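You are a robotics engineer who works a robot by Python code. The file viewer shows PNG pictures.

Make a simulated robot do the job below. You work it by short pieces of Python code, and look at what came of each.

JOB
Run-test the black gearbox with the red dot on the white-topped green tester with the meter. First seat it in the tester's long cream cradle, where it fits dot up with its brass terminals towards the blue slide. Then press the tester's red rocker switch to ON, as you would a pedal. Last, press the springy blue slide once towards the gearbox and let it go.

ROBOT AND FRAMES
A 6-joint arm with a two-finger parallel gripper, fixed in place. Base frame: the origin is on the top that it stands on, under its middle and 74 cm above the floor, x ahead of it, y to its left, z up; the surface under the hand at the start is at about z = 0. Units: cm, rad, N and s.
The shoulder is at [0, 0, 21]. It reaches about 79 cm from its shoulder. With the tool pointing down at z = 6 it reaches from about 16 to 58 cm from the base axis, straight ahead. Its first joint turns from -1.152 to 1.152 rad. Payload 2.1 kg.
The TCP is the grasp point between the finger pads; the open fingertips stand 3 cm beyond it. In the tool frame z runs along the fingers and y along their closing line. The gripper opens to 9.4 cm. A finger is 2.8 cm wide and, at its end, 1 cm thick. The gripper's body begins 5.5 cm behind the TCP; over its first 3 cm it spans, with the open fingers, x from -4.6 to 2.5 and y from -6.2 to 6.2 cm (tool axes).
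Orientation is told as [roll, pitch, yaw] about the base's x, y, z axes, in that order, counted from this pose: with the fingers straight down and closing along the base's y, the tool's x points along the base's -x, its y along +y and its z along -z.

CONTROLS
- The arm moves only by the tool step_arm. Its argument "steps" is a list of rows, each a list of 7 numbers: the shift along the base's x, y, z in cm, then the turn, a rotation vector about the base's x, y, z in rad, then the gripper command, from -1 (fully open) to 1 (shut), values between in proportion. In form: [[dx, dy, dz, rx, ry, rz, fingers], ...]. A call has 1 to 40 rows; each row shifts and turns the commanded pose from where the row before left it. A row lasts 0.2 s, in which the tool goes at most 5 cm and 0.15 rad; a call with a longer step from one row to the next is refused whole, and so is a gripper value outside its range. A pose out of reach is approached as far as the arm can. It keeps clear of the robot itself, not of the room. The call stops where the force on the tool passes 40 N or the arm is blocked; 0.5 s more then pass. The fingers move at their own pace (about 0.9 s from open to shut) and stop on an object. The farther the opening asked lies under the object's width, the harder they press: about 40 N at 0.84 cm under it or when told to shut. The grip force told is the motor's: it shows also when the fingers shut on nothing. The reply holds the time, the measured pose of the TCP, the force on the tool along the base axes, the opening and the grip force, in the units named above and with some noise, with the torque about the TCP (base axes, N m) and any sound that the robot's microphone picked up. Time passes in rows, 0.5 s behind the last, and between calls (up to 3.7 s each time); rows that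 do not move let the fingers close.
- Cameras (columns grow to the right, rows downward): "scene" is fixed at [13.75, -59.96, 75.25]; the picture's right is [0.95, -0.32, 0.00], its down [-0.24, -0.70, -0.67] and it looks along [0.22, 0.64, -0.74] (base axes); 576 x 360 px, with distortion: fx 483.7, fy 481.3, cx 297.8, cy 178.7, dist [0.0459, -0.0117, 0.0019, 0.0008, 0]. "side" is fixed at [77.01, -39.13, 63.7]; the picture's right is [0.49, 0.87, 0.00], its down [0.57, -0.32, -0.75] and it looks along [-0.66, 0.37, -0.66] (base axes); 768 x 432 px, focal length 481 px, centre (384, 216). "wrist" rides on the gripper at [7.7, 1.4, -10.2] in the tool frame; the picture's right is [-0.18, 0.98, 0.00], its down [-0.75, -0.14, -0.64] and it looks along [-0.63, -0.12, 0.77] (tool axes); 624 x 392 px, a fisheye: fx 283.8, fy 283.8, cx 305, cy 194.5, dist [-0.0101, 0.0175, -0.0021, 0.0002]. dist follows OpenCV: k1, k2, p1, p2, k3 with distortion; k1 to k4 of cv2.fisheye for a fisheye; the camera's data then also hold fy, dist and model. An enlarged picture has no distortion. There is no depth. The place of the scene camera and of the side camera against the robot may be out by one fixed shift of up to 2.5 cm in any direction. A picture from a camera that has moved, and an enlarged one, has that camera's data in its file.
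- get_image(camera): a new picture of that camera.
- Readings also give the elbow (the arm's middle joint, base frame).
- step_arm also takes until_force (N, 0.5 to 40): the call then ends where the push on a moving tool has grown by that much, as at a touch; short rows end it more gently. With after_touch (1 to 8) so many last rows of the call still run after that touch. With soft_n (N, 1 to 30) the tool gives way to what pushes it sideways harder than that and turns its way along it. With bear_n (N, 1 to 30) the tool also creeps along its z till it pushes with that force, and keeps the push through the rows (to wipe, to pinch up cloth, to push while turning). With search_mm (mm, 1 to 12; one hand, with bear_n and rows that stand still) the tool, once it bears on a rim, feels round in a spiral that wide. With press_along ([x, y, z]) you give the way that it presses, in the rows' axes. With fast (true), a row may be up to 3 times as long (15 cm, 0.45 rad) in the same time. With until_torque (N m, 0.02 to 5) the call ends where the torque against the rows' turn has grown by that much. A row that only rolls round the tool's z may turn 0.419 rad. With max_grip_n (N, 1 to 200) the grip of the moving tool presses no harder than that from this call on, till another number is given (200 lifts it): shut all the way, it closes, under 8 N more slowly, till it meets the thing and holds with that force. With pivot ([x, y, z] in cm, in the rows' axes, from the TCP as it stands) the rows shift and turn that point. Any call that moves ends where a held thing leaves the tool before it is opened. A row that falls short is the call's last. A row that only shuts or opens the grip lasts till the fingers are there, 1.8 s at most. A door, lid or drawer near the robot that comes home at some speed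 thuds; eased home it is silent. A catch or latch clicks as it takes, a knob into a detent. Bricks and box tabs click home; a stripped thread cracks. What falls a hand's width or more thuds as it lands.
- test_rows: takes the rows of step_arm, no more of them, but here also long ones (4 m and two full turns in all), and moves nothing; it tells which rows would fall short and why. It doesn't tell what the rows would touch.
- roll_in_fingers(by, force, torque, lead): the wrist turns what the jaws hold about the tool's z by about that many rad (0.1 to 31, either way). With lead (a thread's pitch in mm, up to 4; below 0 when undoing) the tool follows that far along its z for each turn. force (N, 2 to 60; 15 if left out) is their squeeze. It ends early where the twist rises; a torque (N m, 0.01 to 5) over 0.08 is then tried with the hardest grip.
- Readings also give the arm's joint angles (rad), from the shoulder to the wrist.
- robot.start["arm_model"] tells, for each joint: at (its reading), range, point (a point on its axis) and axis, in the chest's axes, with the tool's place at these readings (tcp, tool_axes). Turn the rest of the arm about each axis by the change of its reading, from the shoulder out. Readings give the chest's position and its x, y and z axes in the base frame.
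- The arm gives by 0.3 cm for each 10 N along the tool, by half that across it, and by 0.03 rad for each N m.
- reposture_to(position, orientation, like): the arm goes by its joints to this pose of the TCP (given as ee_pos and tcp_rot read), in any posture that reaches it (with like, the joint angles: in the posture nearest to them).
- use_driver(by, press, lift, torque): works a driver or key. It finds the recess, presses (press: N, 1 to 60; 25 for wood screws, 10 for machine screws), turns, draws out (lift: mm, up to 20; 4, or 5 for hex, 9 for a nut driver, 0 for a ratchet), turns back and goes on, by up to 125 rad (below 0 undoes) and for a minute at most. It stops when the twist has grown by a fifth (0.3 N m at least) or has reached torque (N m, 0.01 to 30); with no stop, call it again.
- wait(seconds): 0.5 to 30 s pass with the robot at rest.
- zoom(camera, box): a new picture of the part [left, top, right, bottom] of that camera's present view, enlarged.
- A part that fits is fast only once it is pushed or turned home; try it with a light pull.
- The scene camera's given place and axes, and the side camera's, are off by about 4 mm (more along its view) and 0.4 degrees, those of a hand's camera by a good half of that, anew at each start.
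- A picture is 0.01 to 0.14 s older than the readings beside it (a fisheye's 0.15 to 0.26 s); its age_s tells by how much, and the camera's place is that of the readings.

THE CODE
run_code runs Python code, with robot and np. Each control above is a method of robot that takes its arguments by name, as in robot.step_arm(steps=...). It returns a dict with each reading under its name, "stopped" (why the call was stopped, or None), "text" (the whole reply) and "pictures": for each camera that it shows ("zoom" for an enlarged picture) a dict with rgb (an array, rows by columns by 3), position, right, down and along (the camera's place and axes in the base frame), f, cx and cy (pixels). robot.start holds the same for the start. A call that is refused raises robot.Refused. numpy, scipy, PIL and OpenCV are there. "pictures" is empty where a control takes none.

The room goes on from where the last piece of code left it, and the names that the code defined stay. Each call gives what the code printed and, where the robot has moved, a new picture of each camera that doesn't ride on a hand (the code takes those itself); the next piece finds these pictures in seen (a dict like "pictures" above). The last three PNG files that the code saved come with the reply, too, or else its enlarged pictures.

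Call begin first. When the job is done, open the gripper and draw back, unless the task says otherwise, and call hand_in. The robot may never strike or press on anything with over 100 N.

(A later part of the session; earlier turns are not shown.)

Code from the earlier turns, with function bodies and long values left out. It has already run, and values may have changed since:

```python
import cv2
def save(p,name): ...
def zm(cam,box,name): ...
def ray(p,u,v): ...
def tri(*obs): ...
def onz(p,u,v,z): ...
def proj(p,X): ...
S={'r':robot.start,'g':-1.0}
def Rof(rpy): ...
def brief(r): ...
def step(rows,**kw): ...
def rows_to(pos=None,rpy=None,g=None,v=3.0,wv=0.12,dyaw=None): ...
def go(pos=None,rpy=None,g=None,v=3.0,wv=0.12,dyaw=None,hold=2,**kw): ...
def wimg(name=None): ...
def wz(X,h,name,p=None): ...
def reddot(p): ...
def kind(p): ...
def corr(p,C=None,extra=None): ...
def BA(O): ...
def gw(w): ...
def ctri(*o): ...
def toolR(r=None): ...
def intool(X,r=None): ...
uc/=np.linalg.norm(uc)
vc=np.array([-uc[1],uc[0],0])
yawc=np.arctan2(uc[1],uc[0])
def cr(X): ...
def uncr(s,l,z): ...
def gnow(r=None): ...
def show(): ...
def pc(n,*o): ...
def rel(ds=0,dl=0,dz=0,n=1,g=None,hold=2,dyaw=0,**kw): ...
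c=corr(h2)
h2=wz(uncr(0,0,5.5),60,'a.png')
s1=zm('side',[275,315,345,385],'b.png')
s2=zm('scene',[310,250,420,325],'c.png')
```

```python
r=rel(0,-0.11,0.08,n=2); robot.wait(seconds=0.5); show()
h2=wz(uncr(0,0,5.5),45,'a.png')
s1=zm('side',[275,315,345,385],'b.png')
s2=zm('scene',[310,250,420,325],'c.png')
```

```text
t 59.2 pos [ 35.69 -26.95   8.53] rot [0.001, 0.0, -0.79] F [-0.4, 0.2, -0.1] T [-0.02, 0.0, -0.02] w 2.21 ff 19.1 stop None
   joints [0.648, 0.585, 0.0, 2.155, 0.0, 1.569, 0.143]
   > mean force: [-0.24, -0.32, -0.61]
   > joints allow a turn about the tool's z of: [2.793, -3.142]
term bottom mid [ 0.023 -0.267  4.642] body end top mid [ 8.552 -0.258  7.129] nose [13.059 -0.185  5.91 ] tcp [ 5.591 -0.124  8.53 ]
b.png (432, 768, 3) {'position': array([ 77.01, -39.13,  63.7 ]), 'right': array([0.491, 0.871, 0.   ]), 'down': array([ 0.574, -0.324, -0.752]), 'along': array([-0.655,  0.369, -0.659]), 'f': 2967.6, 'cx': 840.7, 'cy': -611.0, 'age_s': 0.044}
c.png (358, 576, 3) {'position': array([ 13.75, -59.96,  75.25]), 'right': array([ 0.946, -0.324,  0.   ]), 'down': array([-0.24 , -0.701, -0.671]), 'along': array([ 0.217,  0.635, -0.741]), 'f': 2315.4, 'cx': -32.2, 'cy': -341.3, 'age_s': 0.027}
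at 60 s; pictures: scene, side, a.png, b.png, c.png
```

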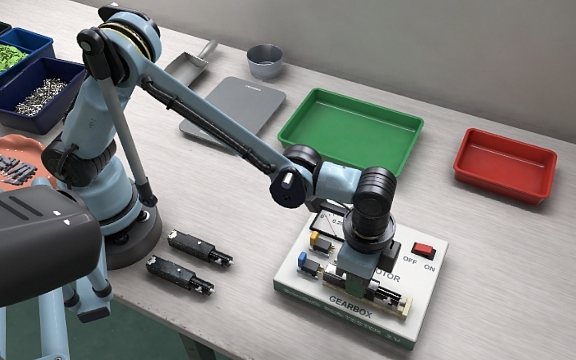

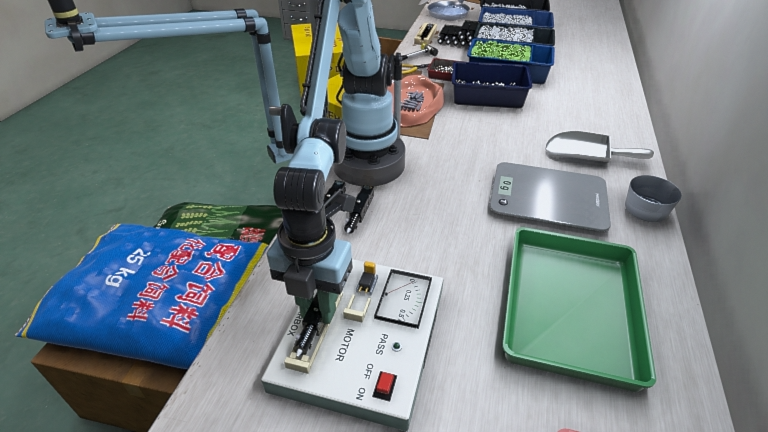

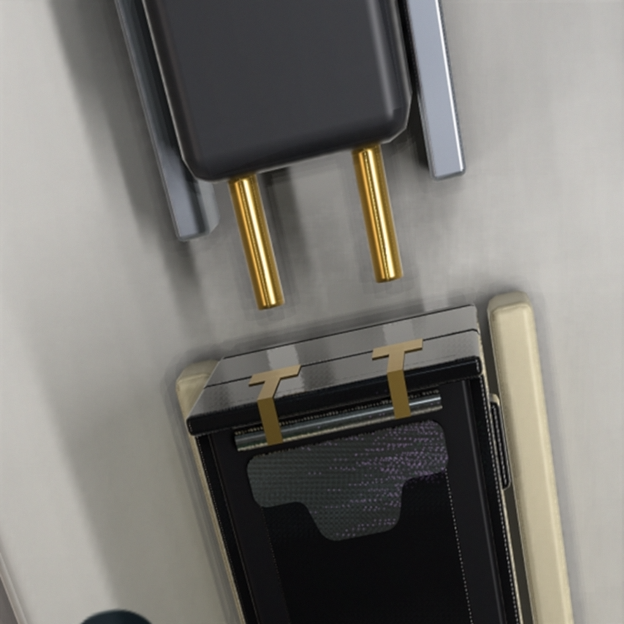

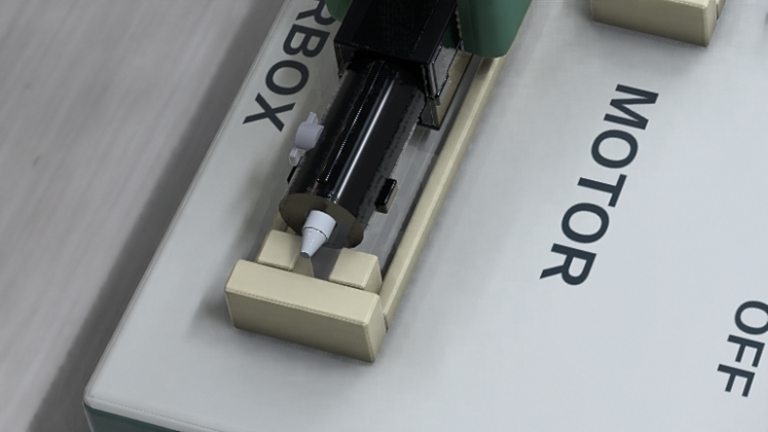

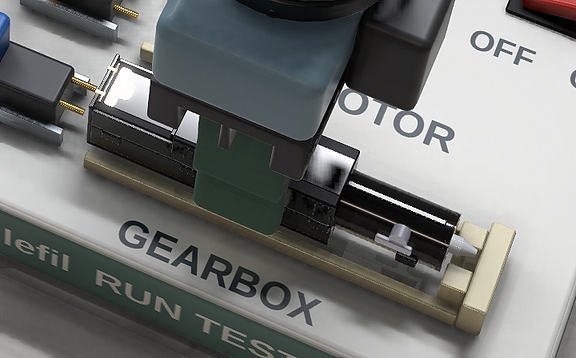

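```python
c=corr(h2)
print('pins',cr(onz(c,271,307,5.3)),cr(onz(c,388,280,5.3)))
print('rail corners',cr(onz(c,177,380,4.32)),cr(onz(c,531,302,4.32)),cr(onz(c,493,307,4.32)))
print('gb bottom',cr(onz(c,476,304,4.7)),cr(onz(c,221,358,4.7)))
r=rel(-0.08,0,-1.2,n=12,until_force=4,hold=0); show(); print(robot.wait(seconds=0.6)['text'])
h2=wz(uncr(0,0,5.5),45,'a.png')
s1=zm('side',[275,315,345,385],'b.png')
s2=zm('scene',[310,250,420,325],'c.png')
```

```text
pins [-0.508 -0.63   5.3  ] [-0.51   0.365  5.3  ]
rail corners [ 0.023 -1.755  4.32 ] [0.032 1.525 4.32 ] [0.005 1.187 4.32 ]
gb bottom [-0.107  1.043  4.7  ] [-0.132 -1.245  4.7  ]
t 62.5 pos [ 35.58 -26.89   7.7 ] rot [0.0, 0.0, -0.791] F [-0.7, -0.2, 0.5] T [-0.04, 0.02, -0.05] w 2.21 ff 19.4 stop stopped in row 11: the force on the tool changed by as much as was asked; the commanded pose now lies on the row's line, as far along as the tool got
   joints [0.648, 0.604, 0.0, 2.182, 0.0, 1.573, 0.143]
   > joints allow a turn about the tool's z of: [2.793, -3.142]
   > stopped in row 11: the force on the tool changed by as much as was asked; the commanded pose now lies on the row's line, as far along as the tool got
term bottom mid [-0.097 -0.301  3.813] body end top mid [ 8.432 -0.298  6.299] nose [12.938 -0.231  5.08 ] tcp [ 5.471 -0.159  7.7  ]
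time: 63.0
ee_pos: [35.59, -26.89, 7.7]
tcp_rot: [0.0, 0.0, -0.791]
contact_force: [0.3, 0.7, 0.1]
mean force: [-0.03, 0.23, 0.19]
wrist_torque: [-0.01, 0.0, 0.02]
gripper_width: 2.21
finger_force: 19.6
joint angles: [0.648, 0.604, 0.0, 2.182, 0.0, 1.573, 0.143]
elbow: [11.3, -8.76, 41.82]
chest position: [0.05, -0.03, 20.99]
chest axes: [[1.0, 0.0, 0.0], [0.0, 1.0, 0.0], [0.0, 0.0, 1.0]]
b.png (432, 768, 3) {'position': array([ 77.01, -39.13,  63.7 ]), 'right': array([0.491, 0.871, 0.   ]), 'down': array([ 0.574, -0.324, -0.752]), 'along': array([-0.655,  0.369, -0.659]), 'f': 2967.6, 'cx': 840.7, 'cy': -611.0, 'age_s': 0.044}
c.png (358, 576, 3) {'position': array([ 13.75, -59.96,  75.25]), 'right': array([ 0.946, -0.324,  0.   ]), 'down': array([-0.24 , -0.701, -0.671]), 'along': array([ 0.217,  0.635, -0.741]), 'f': 2315.4, 'cx': -32.2, 'cy': -341.3, 'age_s': 0.027}
at 63 s; pictures: scene, side, a.png, b.png, c.png
```

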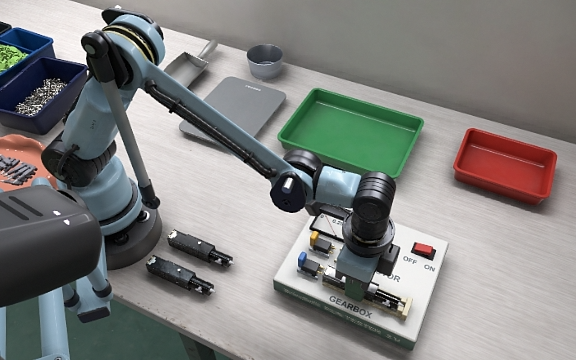

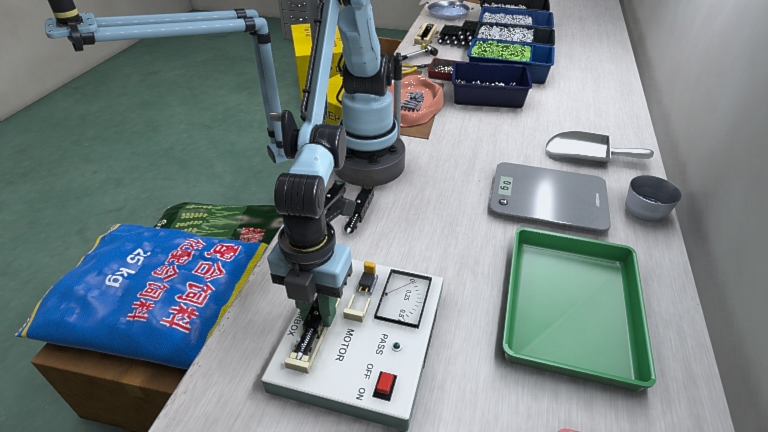

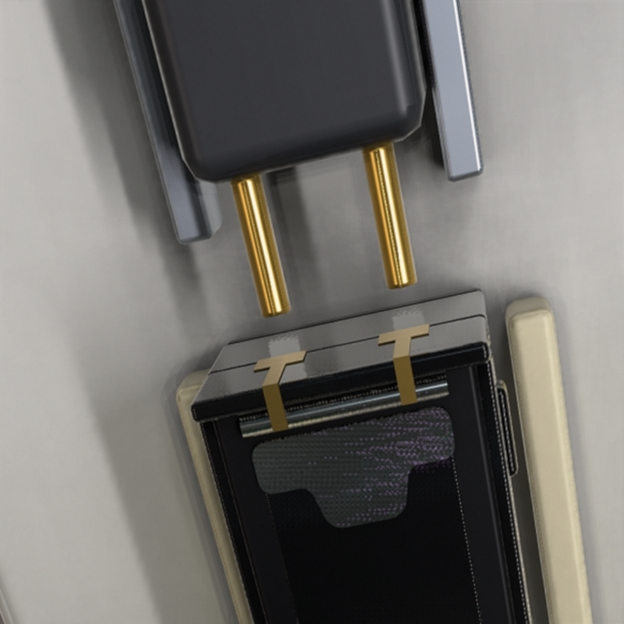

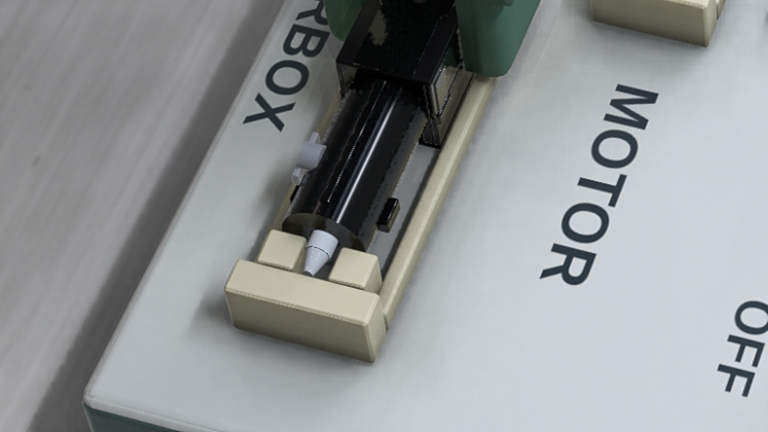

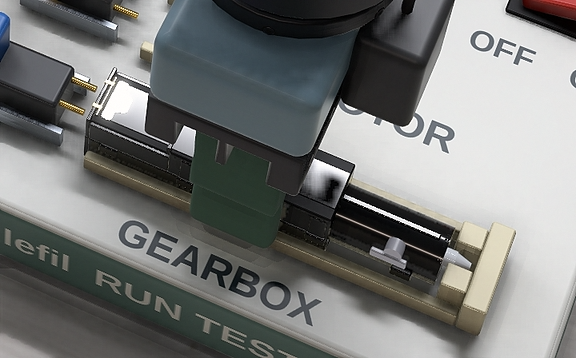

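```python
r=rel(0.3,0.03,0,n=6,until_force=2.5,hold=0); show()
s1=zm('side',[275,315,345,385],'b.png')
r=step([[0,0,0,0,0,0,gw(3.7)]]*4)
r=rel(0,0,6,n=5); robot.wait(seconds=0.5)
h3=wz(uncr(4,0,5.5),120,'a.png')
s2=zm('scene',[285,240,425,330],'c.png')
```

```text
t 64.5 pos [ 35.73 -26.91   7.57] rot [0.0, 0.0, -0.791] F [0.1, 0.5, 1.5] T [-0.01, 0.02, -0.01] w 2.21 ff 19.7 stop stopped in row 5: the force on the tool changed by as much as was asked; the commanded pose now lies on the row's line, as far along as the tool got
   joints [0.648, 0.607, 0.0, 2.178, 0.0, 1.573, 0.143]
   > joints allow a turn about the tool's z of: [2.793, -3.142]
   > stopped in row 5: the force on the tool changed by as much as was asked; the commanded pose now lies on the row's line, as far along as the tool got
term bottom mid [ 0.023 -0.209  3.683] body end top mid [ 8.552 -0.206  6.169] nose [13.059 -0.139  4.95 ] tcp [ 5.591 -0.067  7.57 ]
b.png (432, 768, 3) {'position': array([ 77.01, -39.13,  63.7 ]), 'right': array([0.491, 0.871, 0.   ]), 'down': array([ 0.574, -0.324, -0.752]), 'along': array([-0.655,  0.369, -0.659]), 'f': 2967.6, 'cx': 840.7, 'cy': -611.0, 'age_s': 0.032}
t 65.8 pos [ 35.73 -26.91   7.57] rot [0.0, 0.0, -0.791] F [-0.1, 0.6, 0.5] T [0.0, 0.01, -0.04] w 3.74 ff 0.1 stop None
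   joints [0.648, 0.607, 0.0, 2.178, 0.0, 1.573, 0.143]
   > mean force: [0.0, 0.17, -0.07]
   > joints allow a turn about the tool's z of: [2.793, -3.142]
t 67.3 pos [ 35.76 -26.98  13.64] rot [0.0, 0.0, -0.791] F [0.3, 0.5, -0.1] T [-0.02, 0.01, -0.03] w 3.74 ff 0.1 stop None
   joints [0.644, 0.49, 0.0, 1.974, 0.0, 1.573, 0.147]
   > mean force: [0.03, -0.15, -0.08]
   > joints allow a turn about the tool's z of: [2.793, -3.142]
c.png (358, 576, 3) {'position': array([ 13.75, -59.96,  75.25]), 'right': array([ 0.946, -0.324,  0.   ]), 'down': array([-0.24 , -0.701, -0.671]), 'along': array([ 0.217,  0.635, -0.741]), 'f': 1928.1, 'cx': 60.9, 'cy': -244.1, 'age_s': 0.034}
at 68 s; pictures: scene, side, b.png, a.png, c.png
```

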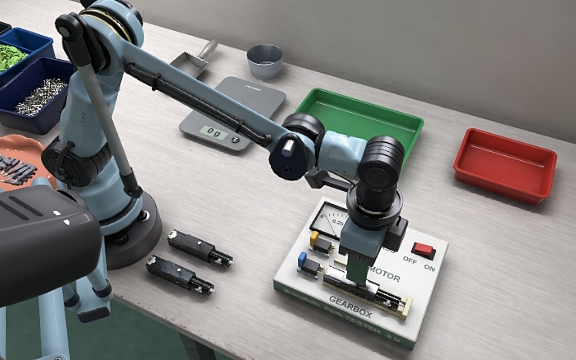

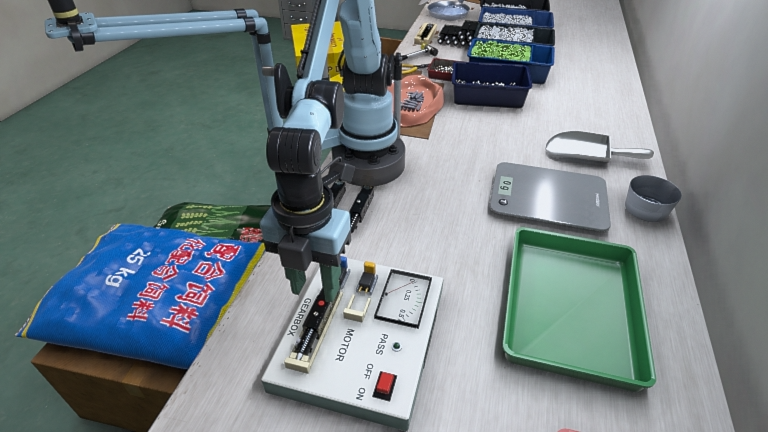

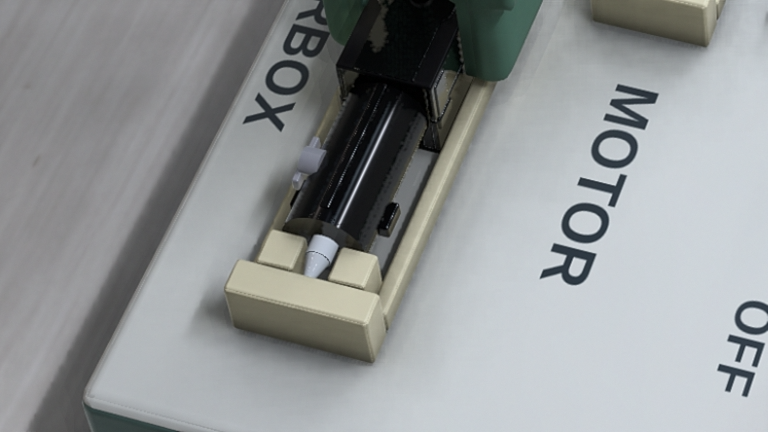

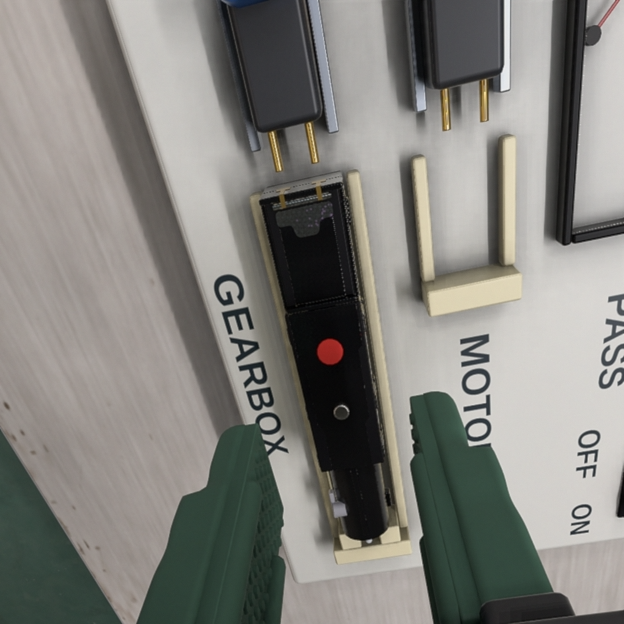

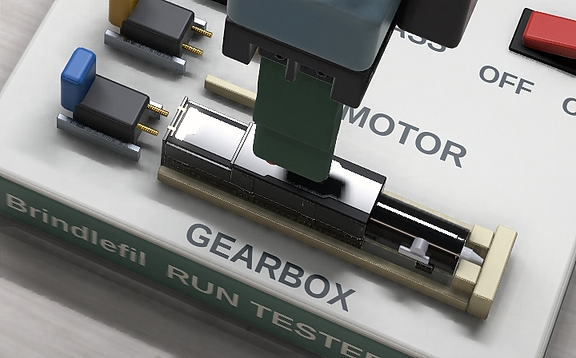

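```python
k1=zm('scene',[395,230,455,270],'a.png')
k2=zm('side',[355,355,415,415],'b.png')
r=go(uncr(9.5,10.5,14),[0,0,yawc]); robot.wait(seconds=0.5)
k3=wz(uncr(11,11,4.8),60,'c.png')
```

```text
a.png (358, 576, 3) {'position': array([ 13.75, -59.96,  75.25]), 'right': array([ 0.946, -0.324,  0.   ]), 'down': array([-0.24 , -0.701, -0.671]), 'along': array([ 0.217,  0.635, -0.741]), 'f': 4319.5, 'cx': -841.7, 'cy': -457.1, 'age_s': 0.034}
b.png (432, 768, 3) {'position': array([ 77.01, -39.13,  63.7 ]), 'right': array([0.491, 0.871, 0.   ]), 'down': array([ 0.574, -0.324, -0.752]), 'along': array([-0.655,  0.369, -0.659]), 'f': 3462.2, 'cx': 376.8, 'cy': -1000.8, 'age_s': 0.018}
t 69.1 pos [ 45.97 -22.1   13.9 ] rot [-0.002, 0.002, -0.791] F [-0.2, 0.6, -1.0] T [-0.03, 0.01, 0.02] w 3.74 ff 0.0 stop None
   joints [0.449, 0.735, 0.0, 1.813, 0.0, 1.574, 0.342]
   > mean force: [0.45, 0.19, 0.16]
   > joints allow a turn about the tool's z of: [2.618, -3.316]
at 70 s; pictures: scene, side, a.png, b.png, c.png
```

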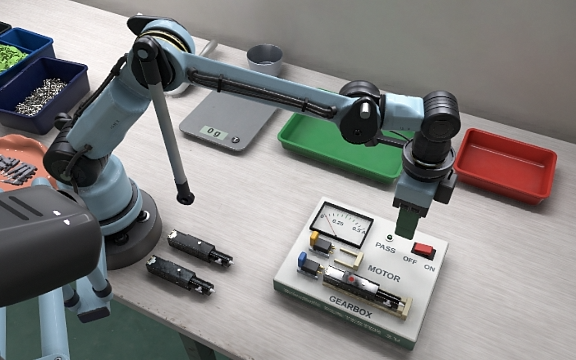

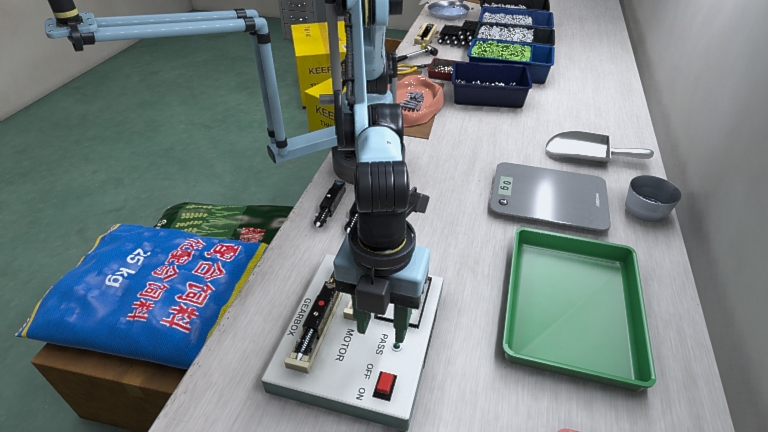

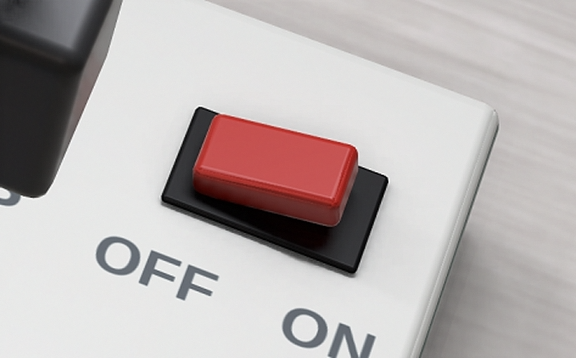

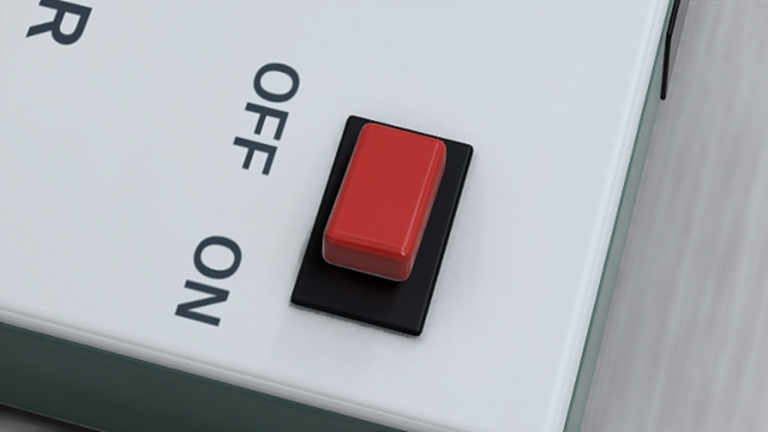

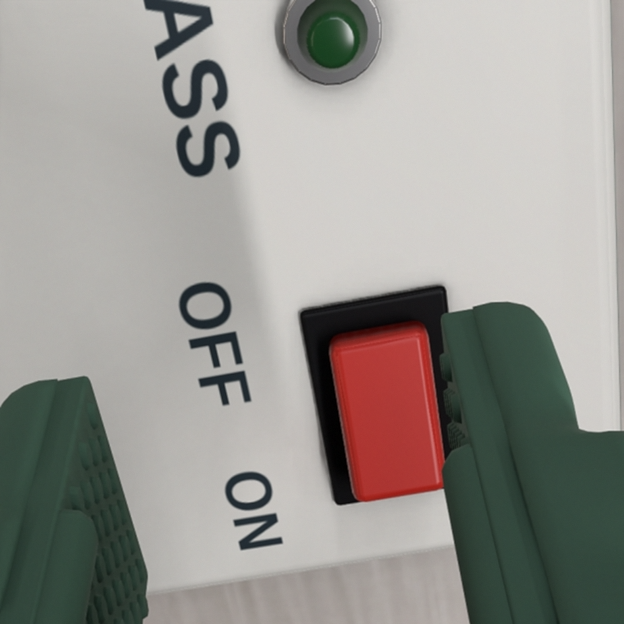

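```python
pc('off near top',(k1,195,167),(k2,364,124),(k3,331,345))
pc('off far top',(k1,216,115),(k2,445,141),(k3,427,330))
pc('on near top',(k1,340,202),(k2,324,238),(k3,358,500))
pc('on far top',(k1,357,149),(k2,410,257))
pc('bezel off near',(k1,161,198),(k2,350,116),(k3,300,313))
pc('bezel off far',(k1,199,107),(k2,473,146),(k3,444,288))
pc('bezel on near',(k1,355,270),(k2,291,301),(k3,336,503))
pc('bezel on far',(k1,388,177),(k2,420,333))
r=step([[0,0,0,0,0,0,1]]*5)
k4=wz(uncr(9.5,10.5,11),70,'a.png')
k5=zm('side',[345,290,425,400],'b.png')
k6=zm('scene',[375,190,455,270],'c.png')
```

```text
off near top [11.275 11.051  4.478] [0.08, 0.08, 0.07]
off far top [11.268 12.533  4.437] [0.05, 0.06, 0.08]
on near top [13.926 11.075  5.036] [0.09, 0.08, 0.09]
on far top [13.914 12.518  5.016] [0.04, 0.04]
bezel off near [10.879 10.616  3.853] [0.03, 0.03, 0.03]
bezel off far [10.894 12.95   3.879] [0.05, 0.04, 0.05]
bezel on near [14.619 10.628  3.867] [0.05, 0.05, 0.05]
bezel on far [14.647 12.923  3.965] [0.01, 0.01]
t 72.4 pos [ 45.97 -22.13  13.89] rot [0.0, 0.0, -0.791] F [0.7, 0.0, -0.5] T [-0.04, -0.01, -0.01] w 0.02 ff 0.0 stop None
   joints [0.45, 0.735, 0.0, 1.813, 0.0, 1.573, 0.34]
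   > mean force: [-0.1, 0.03, -0.05]
   > joints allow a turn about the tool's z of: [2.618, -3.316]
b.png (432, 768, 3) {'position': array([ 77.01, -39.13,  63.7 ]), 'right': array([0.491, 0.871, 0.   ]), 'down': array([ 0.574, -0.324, -0.752]), 'along': array([-0.655,  0.369, -0.659]), 'f': 1888.4, 'cx': 380.1, 'cy': -290.6, 'age_s': 0.022}
c.png (358, 576, 3) {'position': array([ 13.75, -59.96,  75.25]), 'right': array([ 0.946, -0.324,  0.   ]), 'down': array([-0.24 , -0.701, -0.671]), 'along': array([ 0.217,  0.635, -0.741]), 'f': 2162.0, 'cx': -233.5, 'cy': -50.2, 'age_s': 0.038}
at 72 s; pictures: scene, side, a.png, b.png, c.png
```

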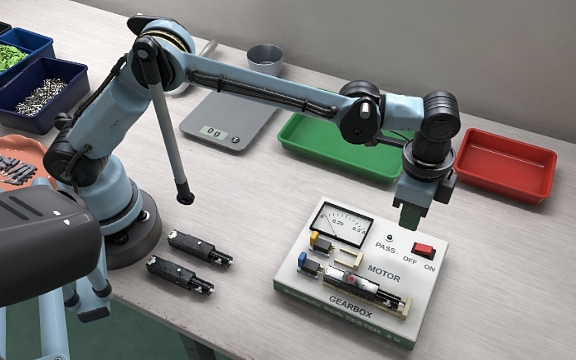

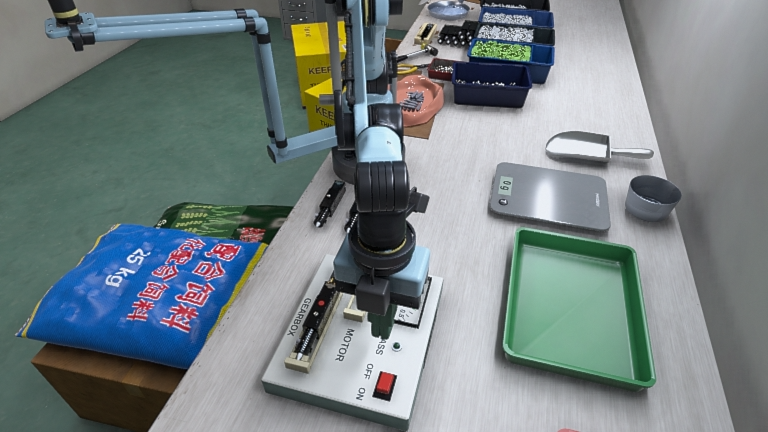

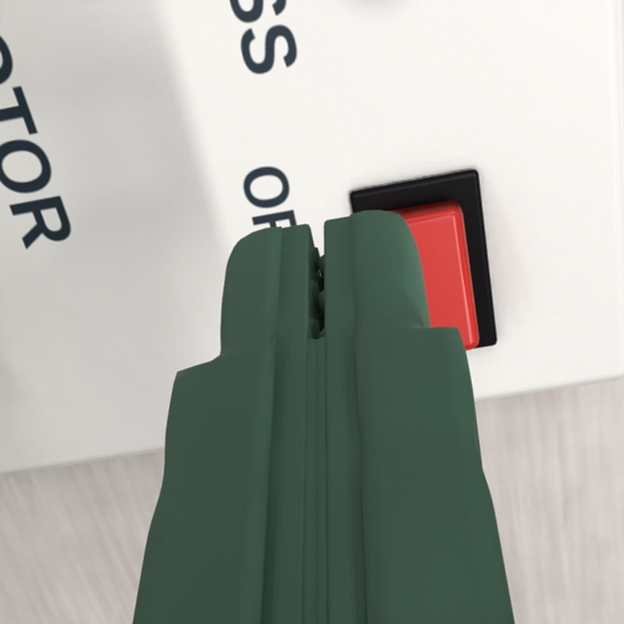

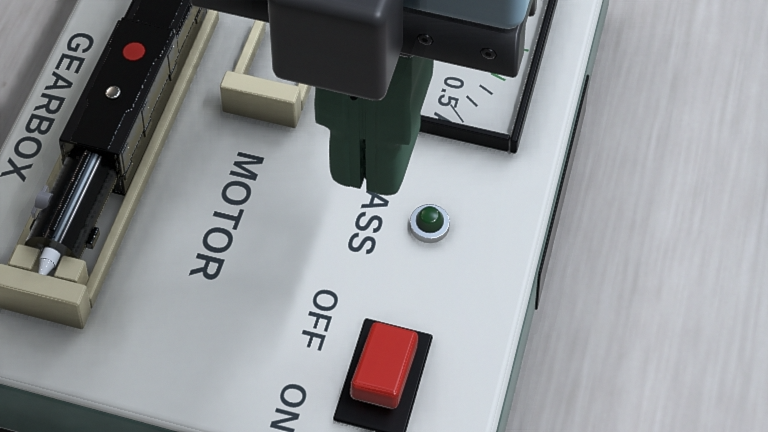

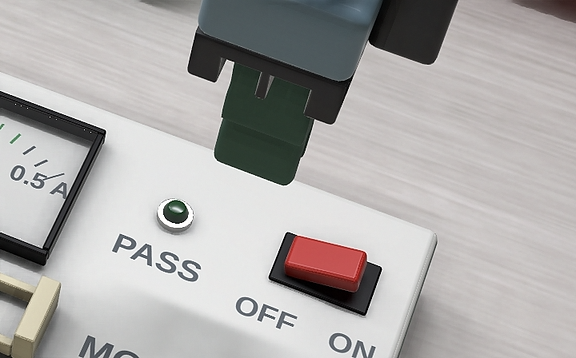

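```python
r=go(uncr(14.65,11.8,11),[0,0,yawc],v=2)
r=go(uncr(14.65,11.8,8.6),[0,0,yawc],v=0.8,until_force=4); robot.wait(seconds=0.5)
print(cr(S['r']['ee_pos']))
k4=wz(uncr(13,11.8,5),50,'a.png')
k5=zm('side',[355,345,425,415],'b.png')
k6=zm('scene',[395,225,465,275],'c.png')
```

```text
t 73.7 pos [ 50.37 -25.09  11.04] rot [-0.002, 0.005, -0.781] F [0.0, 0.0, 0.0] T [0.01, -0.01, 0.01] w 0.02 ff 0.2 stop None
   joints [0.463, 1.04, 0.0, 1.689, 0.0, 1.576, 0.319]
   > mean force: [0.64, -0.2, -0.12]
   > joints allow a turn about the tool's z of: [2.618, -3.316]
t 75.3 pos [ 50.64 -24.77   8.53] rot [0.002, -0.003, -0.79] F [-0.4, -0.2, -0.1] T [-0.02, -0.01, 0.05] w 0.02 ff 0.1 stop None
   joints [0.457, 1.059, 0.0, 1.773, 0.002, 1.566, 0.333]
   > mean force: [0.37, 0.11, -0.42]
   > joints allow a turn about the tool's z of: [2.618, -3.316]
[14.608 11.999  8.53 ]
b.png (432, 768, 3) {'position': array([ 77.01, -39.13,  63.7 ]), 'right': array([0.491, 0.871, 0.   ]), 'down': array([ 0.574, -0.324, -0.752]), 'along': array([-0.655,  0.369, -0.659]), 'f': 2967.6, 'cx': 347.0, 'cy': -796.1, 'age_s': 0.024}
c.png (358, 576, 3) {'position': array([ 13.75, -59.96,  75.25]), 'right': array([ 0.946, -0.324,  0.   ]), 'down': array([-0.24 , -0.701, -0.671]), 'along': array([ 0.217,  0.635, -0.741]), 'f': 3454.2, 'cx': -650.4, 'cy': -329.3, 'age_s': 0.041}
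at 76 s; pictures: scene, side, a.png, b.png, c.png
```

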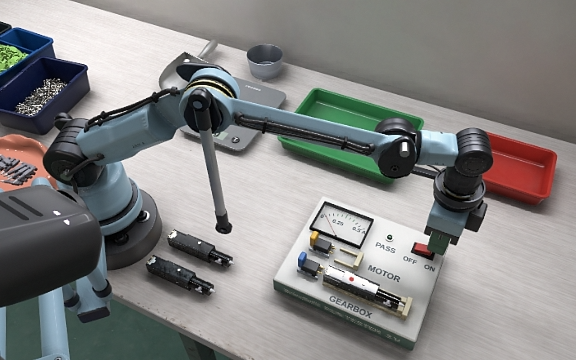

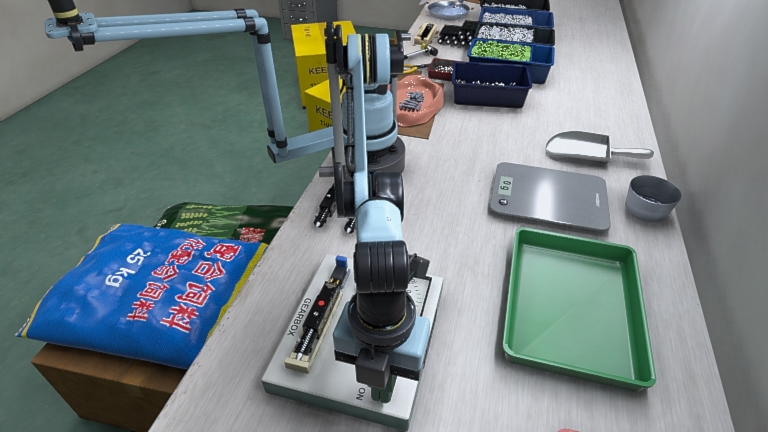

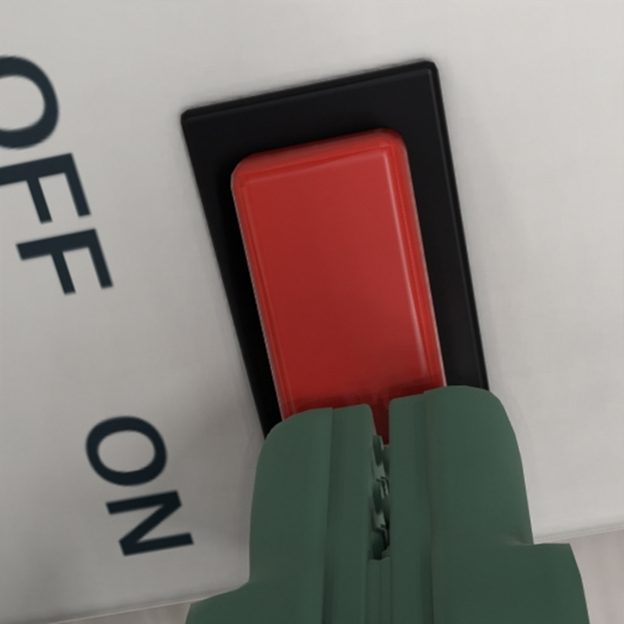

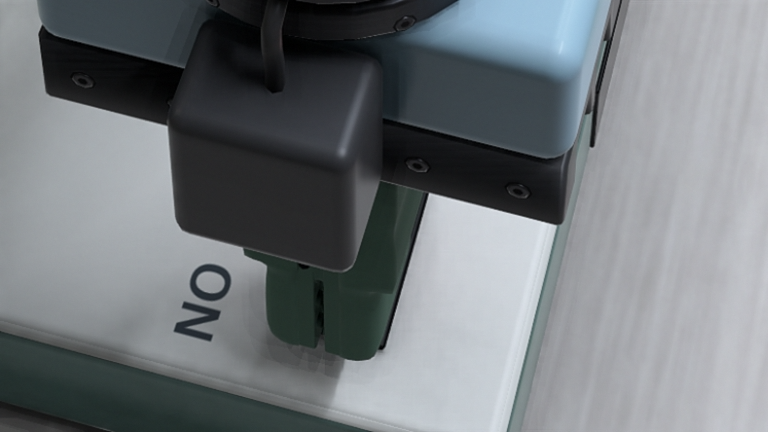

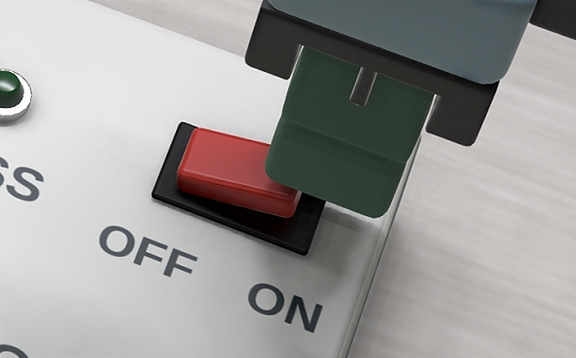

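```python
r=rel(0.05,-0.08,-1.2,n=12,until_force=9,hold=0); print(cr(S['r']['ee_pos']))
k4=wz(uncr(13,11.8,5),50,'a.png')
r=rel(0,0,3,n=3); 
k5=zm('side',[355,345,425,415],'b.png')
k6=zm('scene',[395,225,465,275],'c.png')
```

```text
t 79.0 pos [ 50.69 -25.05   7.78] rot [0.002, -0.003, -0.79] F [-0.2, 0.1, 0.4] T [-0.01, -0.03, 0.01] w 0.02 ff 0.1 stop stopped in row 12: the force on the tool changed by as much as was asked; the commanded pose now lies on the row's line, as far along as the tool got
   joints [0.459, 1.077, 0.0, 1.791, 0.002, 1.567, 0.332]
   > joints allow a turn about the tool's z of: [2.618, -3.316]
   > heard: click
   > stopped in row 12: the force on the tool changed by as much as was asked; the commanded pose now lies on the row's line, as far along as the tool got
[14.841 11.837  7.78 ]
t 80.1 pos [ 50.62 -25.    10.89] rot [0.002, -0.003, -0.79] F [0.3, -0.4, 0.0] T [-0.03, -0.03, -0.03] w 0.02 ff 0.0 stop None
   joints [0.459, 1.042, 0.0, 1.696, 0.002, 1.566, 0.332]
   > mean force: [-0.15, 0.05, 0.16]
   > joints allow a turn about the tool's z of: [2.618, -3.316]
b.png (432, 768, 3) {'position': array([ 77.01, -39.13,  63.7 ]), 'right': array([0.491, 0.871, 0.   ]), 'down': array([ 0.574, -0.324, -0.752]), 'along': array([-0.655,  0.369, -0.659]), 'f': 2967.6, 'cx': 347.0, 'cy': -796.1, 'age_s': 0.018}
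c.png (358, 576, 3) {'position': array([ 13.75, -59.96,  75.25]), 'right': array([ 0.946, -0.324,  0.   ]), 'down': array([-0.24 , -0.701, -0.671]), 'along': array([ 0.217,  0.635, -0.741]), 'f': 3454.2, 'cx': -650.4, 'cy': -329.3, 'age_s': 0.034}
at 80 s; pictures: scene, side, a.png, b.png, c.png
```

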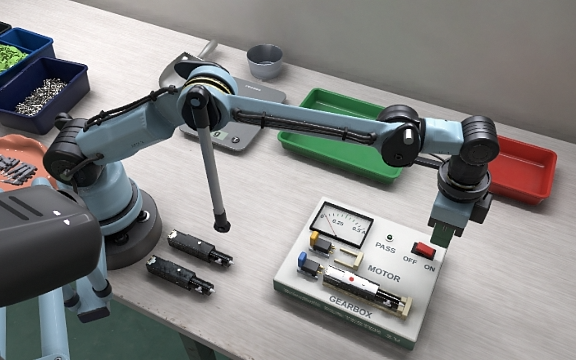

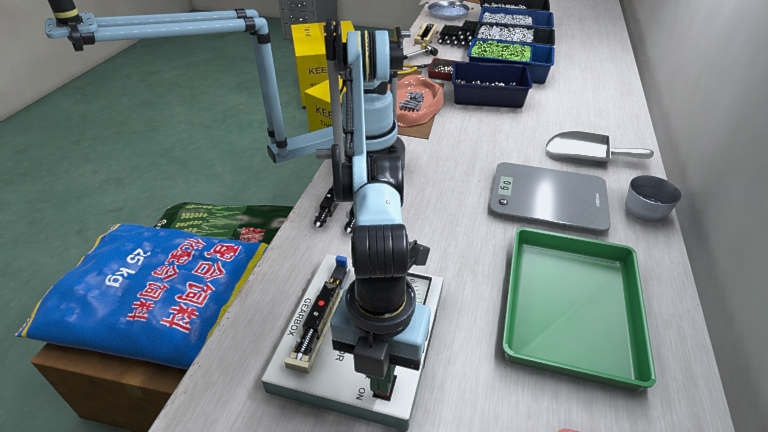

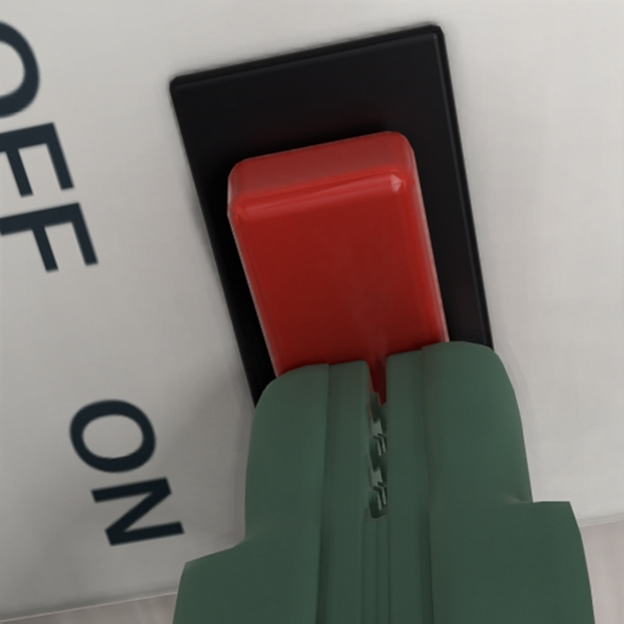

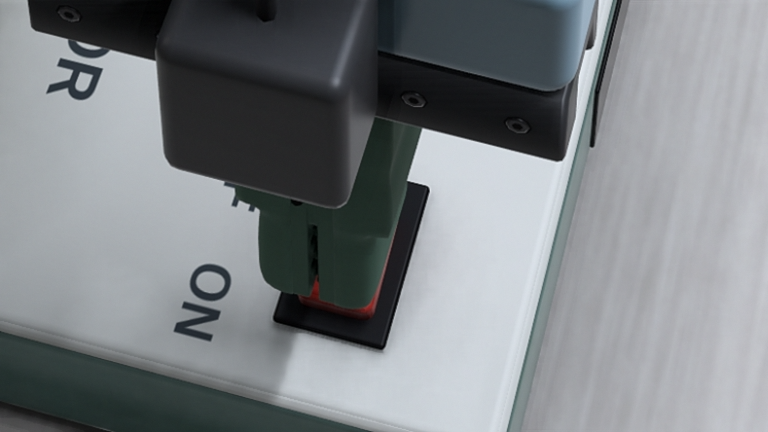

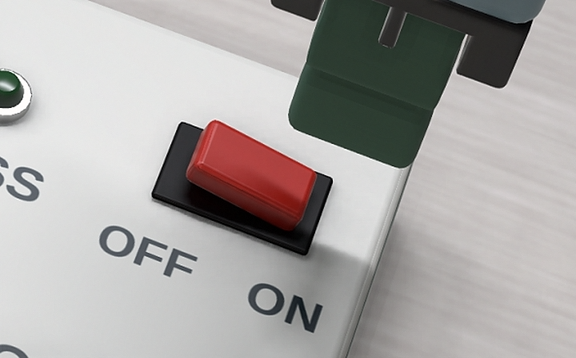

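```python
r=rel(0,0,4,n=2,hold=0)
r=go(uncr(-8.0,0,15),[0,0,yawc],v=3); robot.wait(seconds=0.5)
print(cr(S['r']['ee_pos']))
m1=wz(uncr(-4.5,0,6),70,'a.png')
m2=zm('side',[310,240,390,310],'b.png')
m3=zm('scene',[280,225,360,290],'c.png')
```

```text
t 81.0 pos [ 50.52 -24.85  14.8 ] rot [0.002, -0.003, -0.79] F [0.5, 0.1, 0.1] T [0.03, -0.03, 0.02] w 0.02 ff 0.0 stop None
   joints [0.459, 1.023, 0.0, 1.557, 0.002, 1.567, 0.332]
   > joints allow a turn about the tool's z of: [2.618, -3.316]
t 83.4 pos [ 26.28 -17.22  14.91] rot [0.0, -0.001, -0.79] F [-1.2, 0.2, -0.6] T [-0.02, 0.02, 0.0] w 0.02 ff 0.0 stop None
   joints [0.585, -0.035, 0.0, 2.047, 0.002, 1.569, 0.206]
   > mean force: [-0.43, 0.38, 0.1]
   > joints allow a turn about the tool's z of: [2.793, -3.142]
[-7.943  0.088 14.91 ]
b.png (432, 768, 3) {'position': array([ 77.01, -39.13,  63.7 ]), 'right': array([0.491, 0.871, 0.   ]), 'down': array([ 0.574, -0.324, -0.752]), 'along': array([-0.655,  0.369, -0.659]), 'f': 2967.6, 'cx': 593.8, 'cy': -148.1, 'age_s': 0.048}
c.png (358, 576, 3) {'position': array([ 13.75, -59.96,  75.25]), 'right': array([ 0.946, -0.324,  0.   ]), 'down': array([-0.24 , -0.701, -0.671]), 'along': array([ 0.217,  0.635, -0.741]), 'f': 2667.8, 'cx': 165.7, 'cy': -256.2, 'age_s': 0.031}
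at 84 s; pictures: scene, side, a.png, b.png, c.png
```

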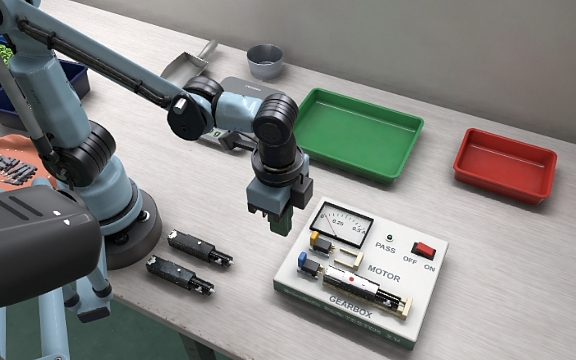

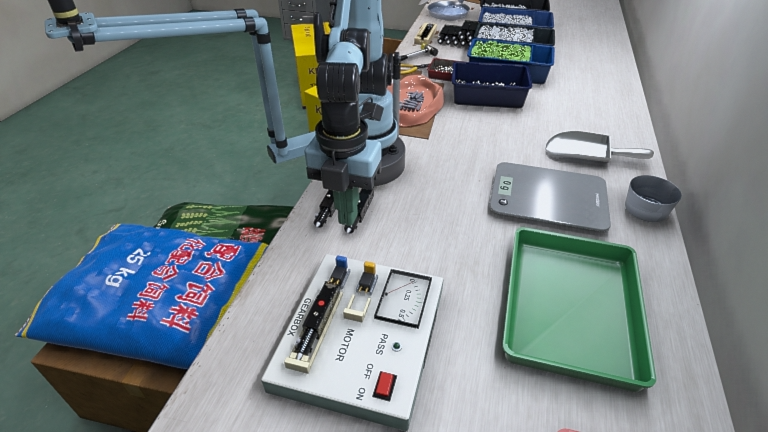

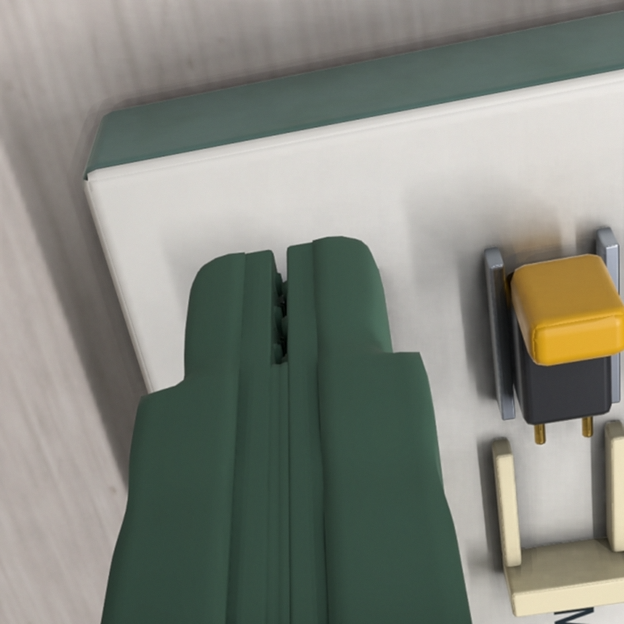

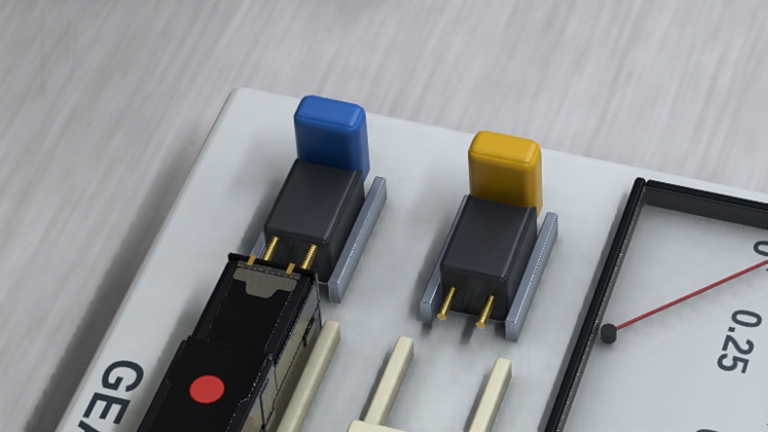

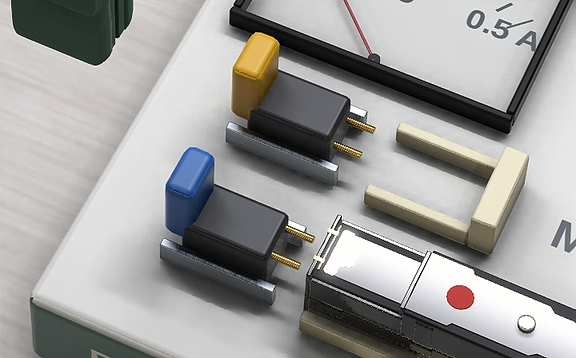

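```python
pc('handle back near top',(m2,303,97),(m3,166,184))
pc('handle back far top',(m2,364,107),(m3,189,147))
pc('handle front near top',(m2,295,116),(m3,190,195))
r=go(uncr(-7.4,0,11),[0,0,yawc],v=1.5)
r=go(uncr(-7.2,0,8.4),[0,0,yawc],v=0.7,until_force=4); robot.wait(seconds=0.5)
print(cr(S['r']['ee_pos']))
m4=zm('side',[310,240,450,365],'b.png')
m5=zm('scene',[280,225,360,290],'c.png')
m6=wimg('a.png')
```

```text
handle back near top [-4.702 -0.828  7.075] [0.07, 0.07]
handle back far top [-4.747  0.721  7.004] [0.02, 0.02]
handle front near top [-3.964 -0.814  7.071] [0.01, 0.01]
t 84.9 pos [ 26.6  -17.74  11.14] rot [0.001, 0.0, -0.783] F [0.0, 0.3, 0.2] T [0.03, -0.01, 0.04] w 0.02 ff 0.0 stop None
   joints [0.59, 0.087, 0.0, 2.227, 0.002, 1.569, 0.192]
   > mean force: [-0.19, -0.12, -0.22]
   > joints allow a turn about the tool's z of: [2.793, -3.142]
t 86.6 pos [ 26.79 -17.94   8.15] rot [0.001, 0.0, -0.783] F [-0.4, 0.4, 1.0] T [0.03, 0.02, -0.01] w 0.02 ff 0.1 stop None
   joints [0.588, 0.182, 0.0, 2.354, 0.002, 1.569, 0.194]
   > mean force: [-0.62, -0.37, -0.27]
   > joints allow a turn about the tool's z of: [2.793, -3.142]
[-7.073 -0.06   8.15 ]
b.png (432, 768, 3) {'position': array([ 77.01, -39.13,  63.7 ]), 'right': array([0.491, 0.871, 0.   ]), 'down': array([ 0.574, -0.324, -0.752]), 'along': array([-0.655,  0.369, -0.659]), 'f': 1661.8, 'cx': 397.8, 'cy': -82.9, 'age_s': 0.021}
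c.png (358, 576, 3) {'position': array([ 13.75, -59.96,  75.25]), 'right': array([ 0.946, -0.324,  0.   ]), 'down': array([-0.24 , -0.701, -0.671]), 'along': array([ 0.217,  0.635, -0.741]), 'f': 2667.8, 'cx': 165.7, 'cy': -256.2, 'age_s': 0.037}
at 87 s; pictures: scene, side, b.png, c.png, a.png
```

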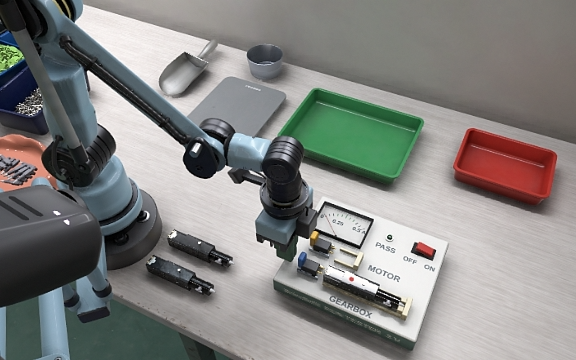

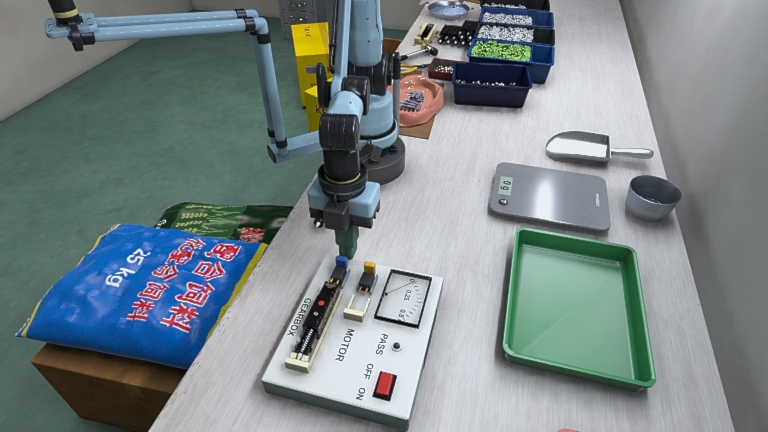

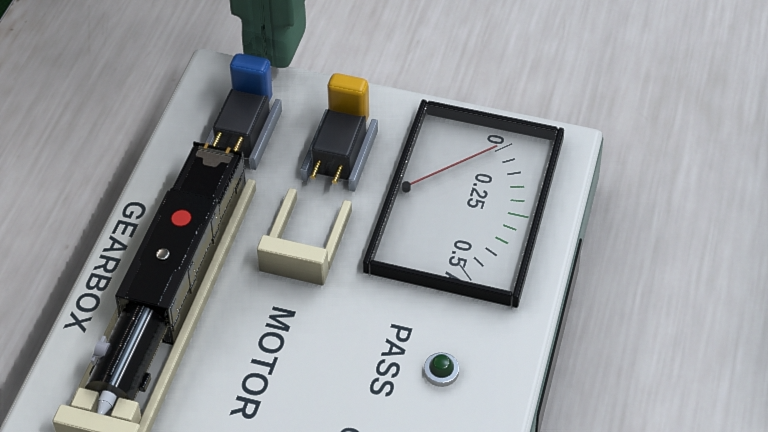

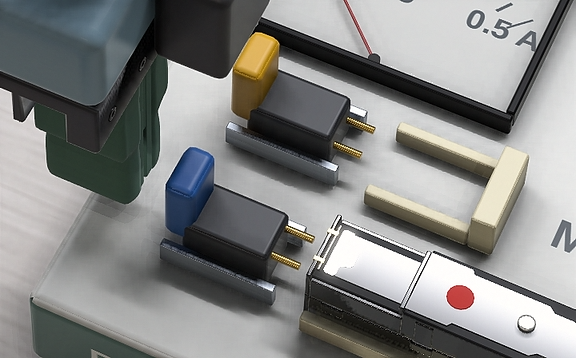

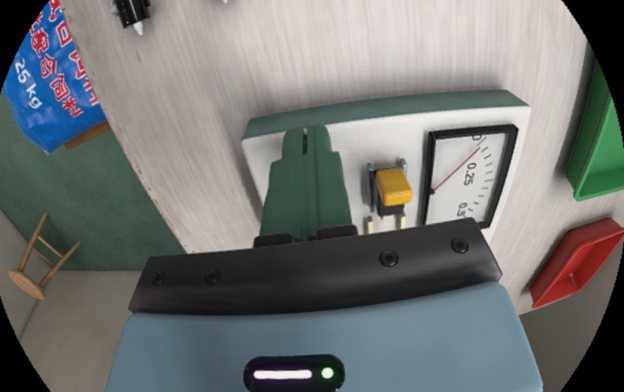

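```python
def bluepos(p):
    a=p['rgb'].astype(int); m=((a[...,2]>90)&(a[...,2]-a[...,0]>55)&(a[...,2]-a[...,1]>30)).astype(np.uint8)
    n,l,st,c=cv2.connectedComponentsWithStats(m); i=1+np.argmax(st[1:,4]); return c[i],st[i]
print(bluepos(m5))
r=rel(1.05,0.03,0.05,n=7,until_force=7,hold=3); print(cr(S['r']['ee_pos']))
m7=zm('side',[310,240,450,365],'b.png')
m8=zm('scene',[280,225,360,290],'c.png'); print(bluepos(m8))
```

```text
(array([191.665, 172.133]), array([ 168,  148,   46,   50, 1375], dtype=int32))
t 89.3 pos [ 27.59 -18.49   8.39] rot [-0.001, 0.0, -0.783] F [-0.4, -0.7, 0.4] T [0.0, 0.02, 0.03] w 0.02 ff 0.0 stop None
   joints [0.592, 0.213, 0.0, 2.34, 0.0, 1.571, 0.19]
   > mean force: [-0.43, 0.09, -0.06]
   > joints allow a turn about the tool's z of: [2.793, -3.142]
[-6.119  0.118  8.39 ]
b.png (432, 768, 3) {'position': array([ 77.01, -39.13,  63.7 ]), 'right': array([0.491, 0.871, 0.   ]), 'down': array([ 0.574, -0.324, -0.752]), 'along': array([-0.655,  0.369, -0.659]), 'f': 1661.8, 'cx': 397.8, 'cy': -82.9, 'age_s': 0.022}
c.png (358, 576, 3) {'position': array([ 13.75, -59.96,  75.25]), 'right': array([ 0.946, -0.324,  0.   ]), 'down': array([-0.24 , -0.701, -0.671]), 'along': array([ 0.217,  0.635, -0.741]), 'f': 2667.8, 'cx': 165.7, 'cy': -256.2, 'age_s': 0.039}
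(array([193.412, 172.456]), array([ 172,  148,   42,   50, 1162], dtype=int32))
at 89 s; pictures: scene, side, b.png, c.png
```

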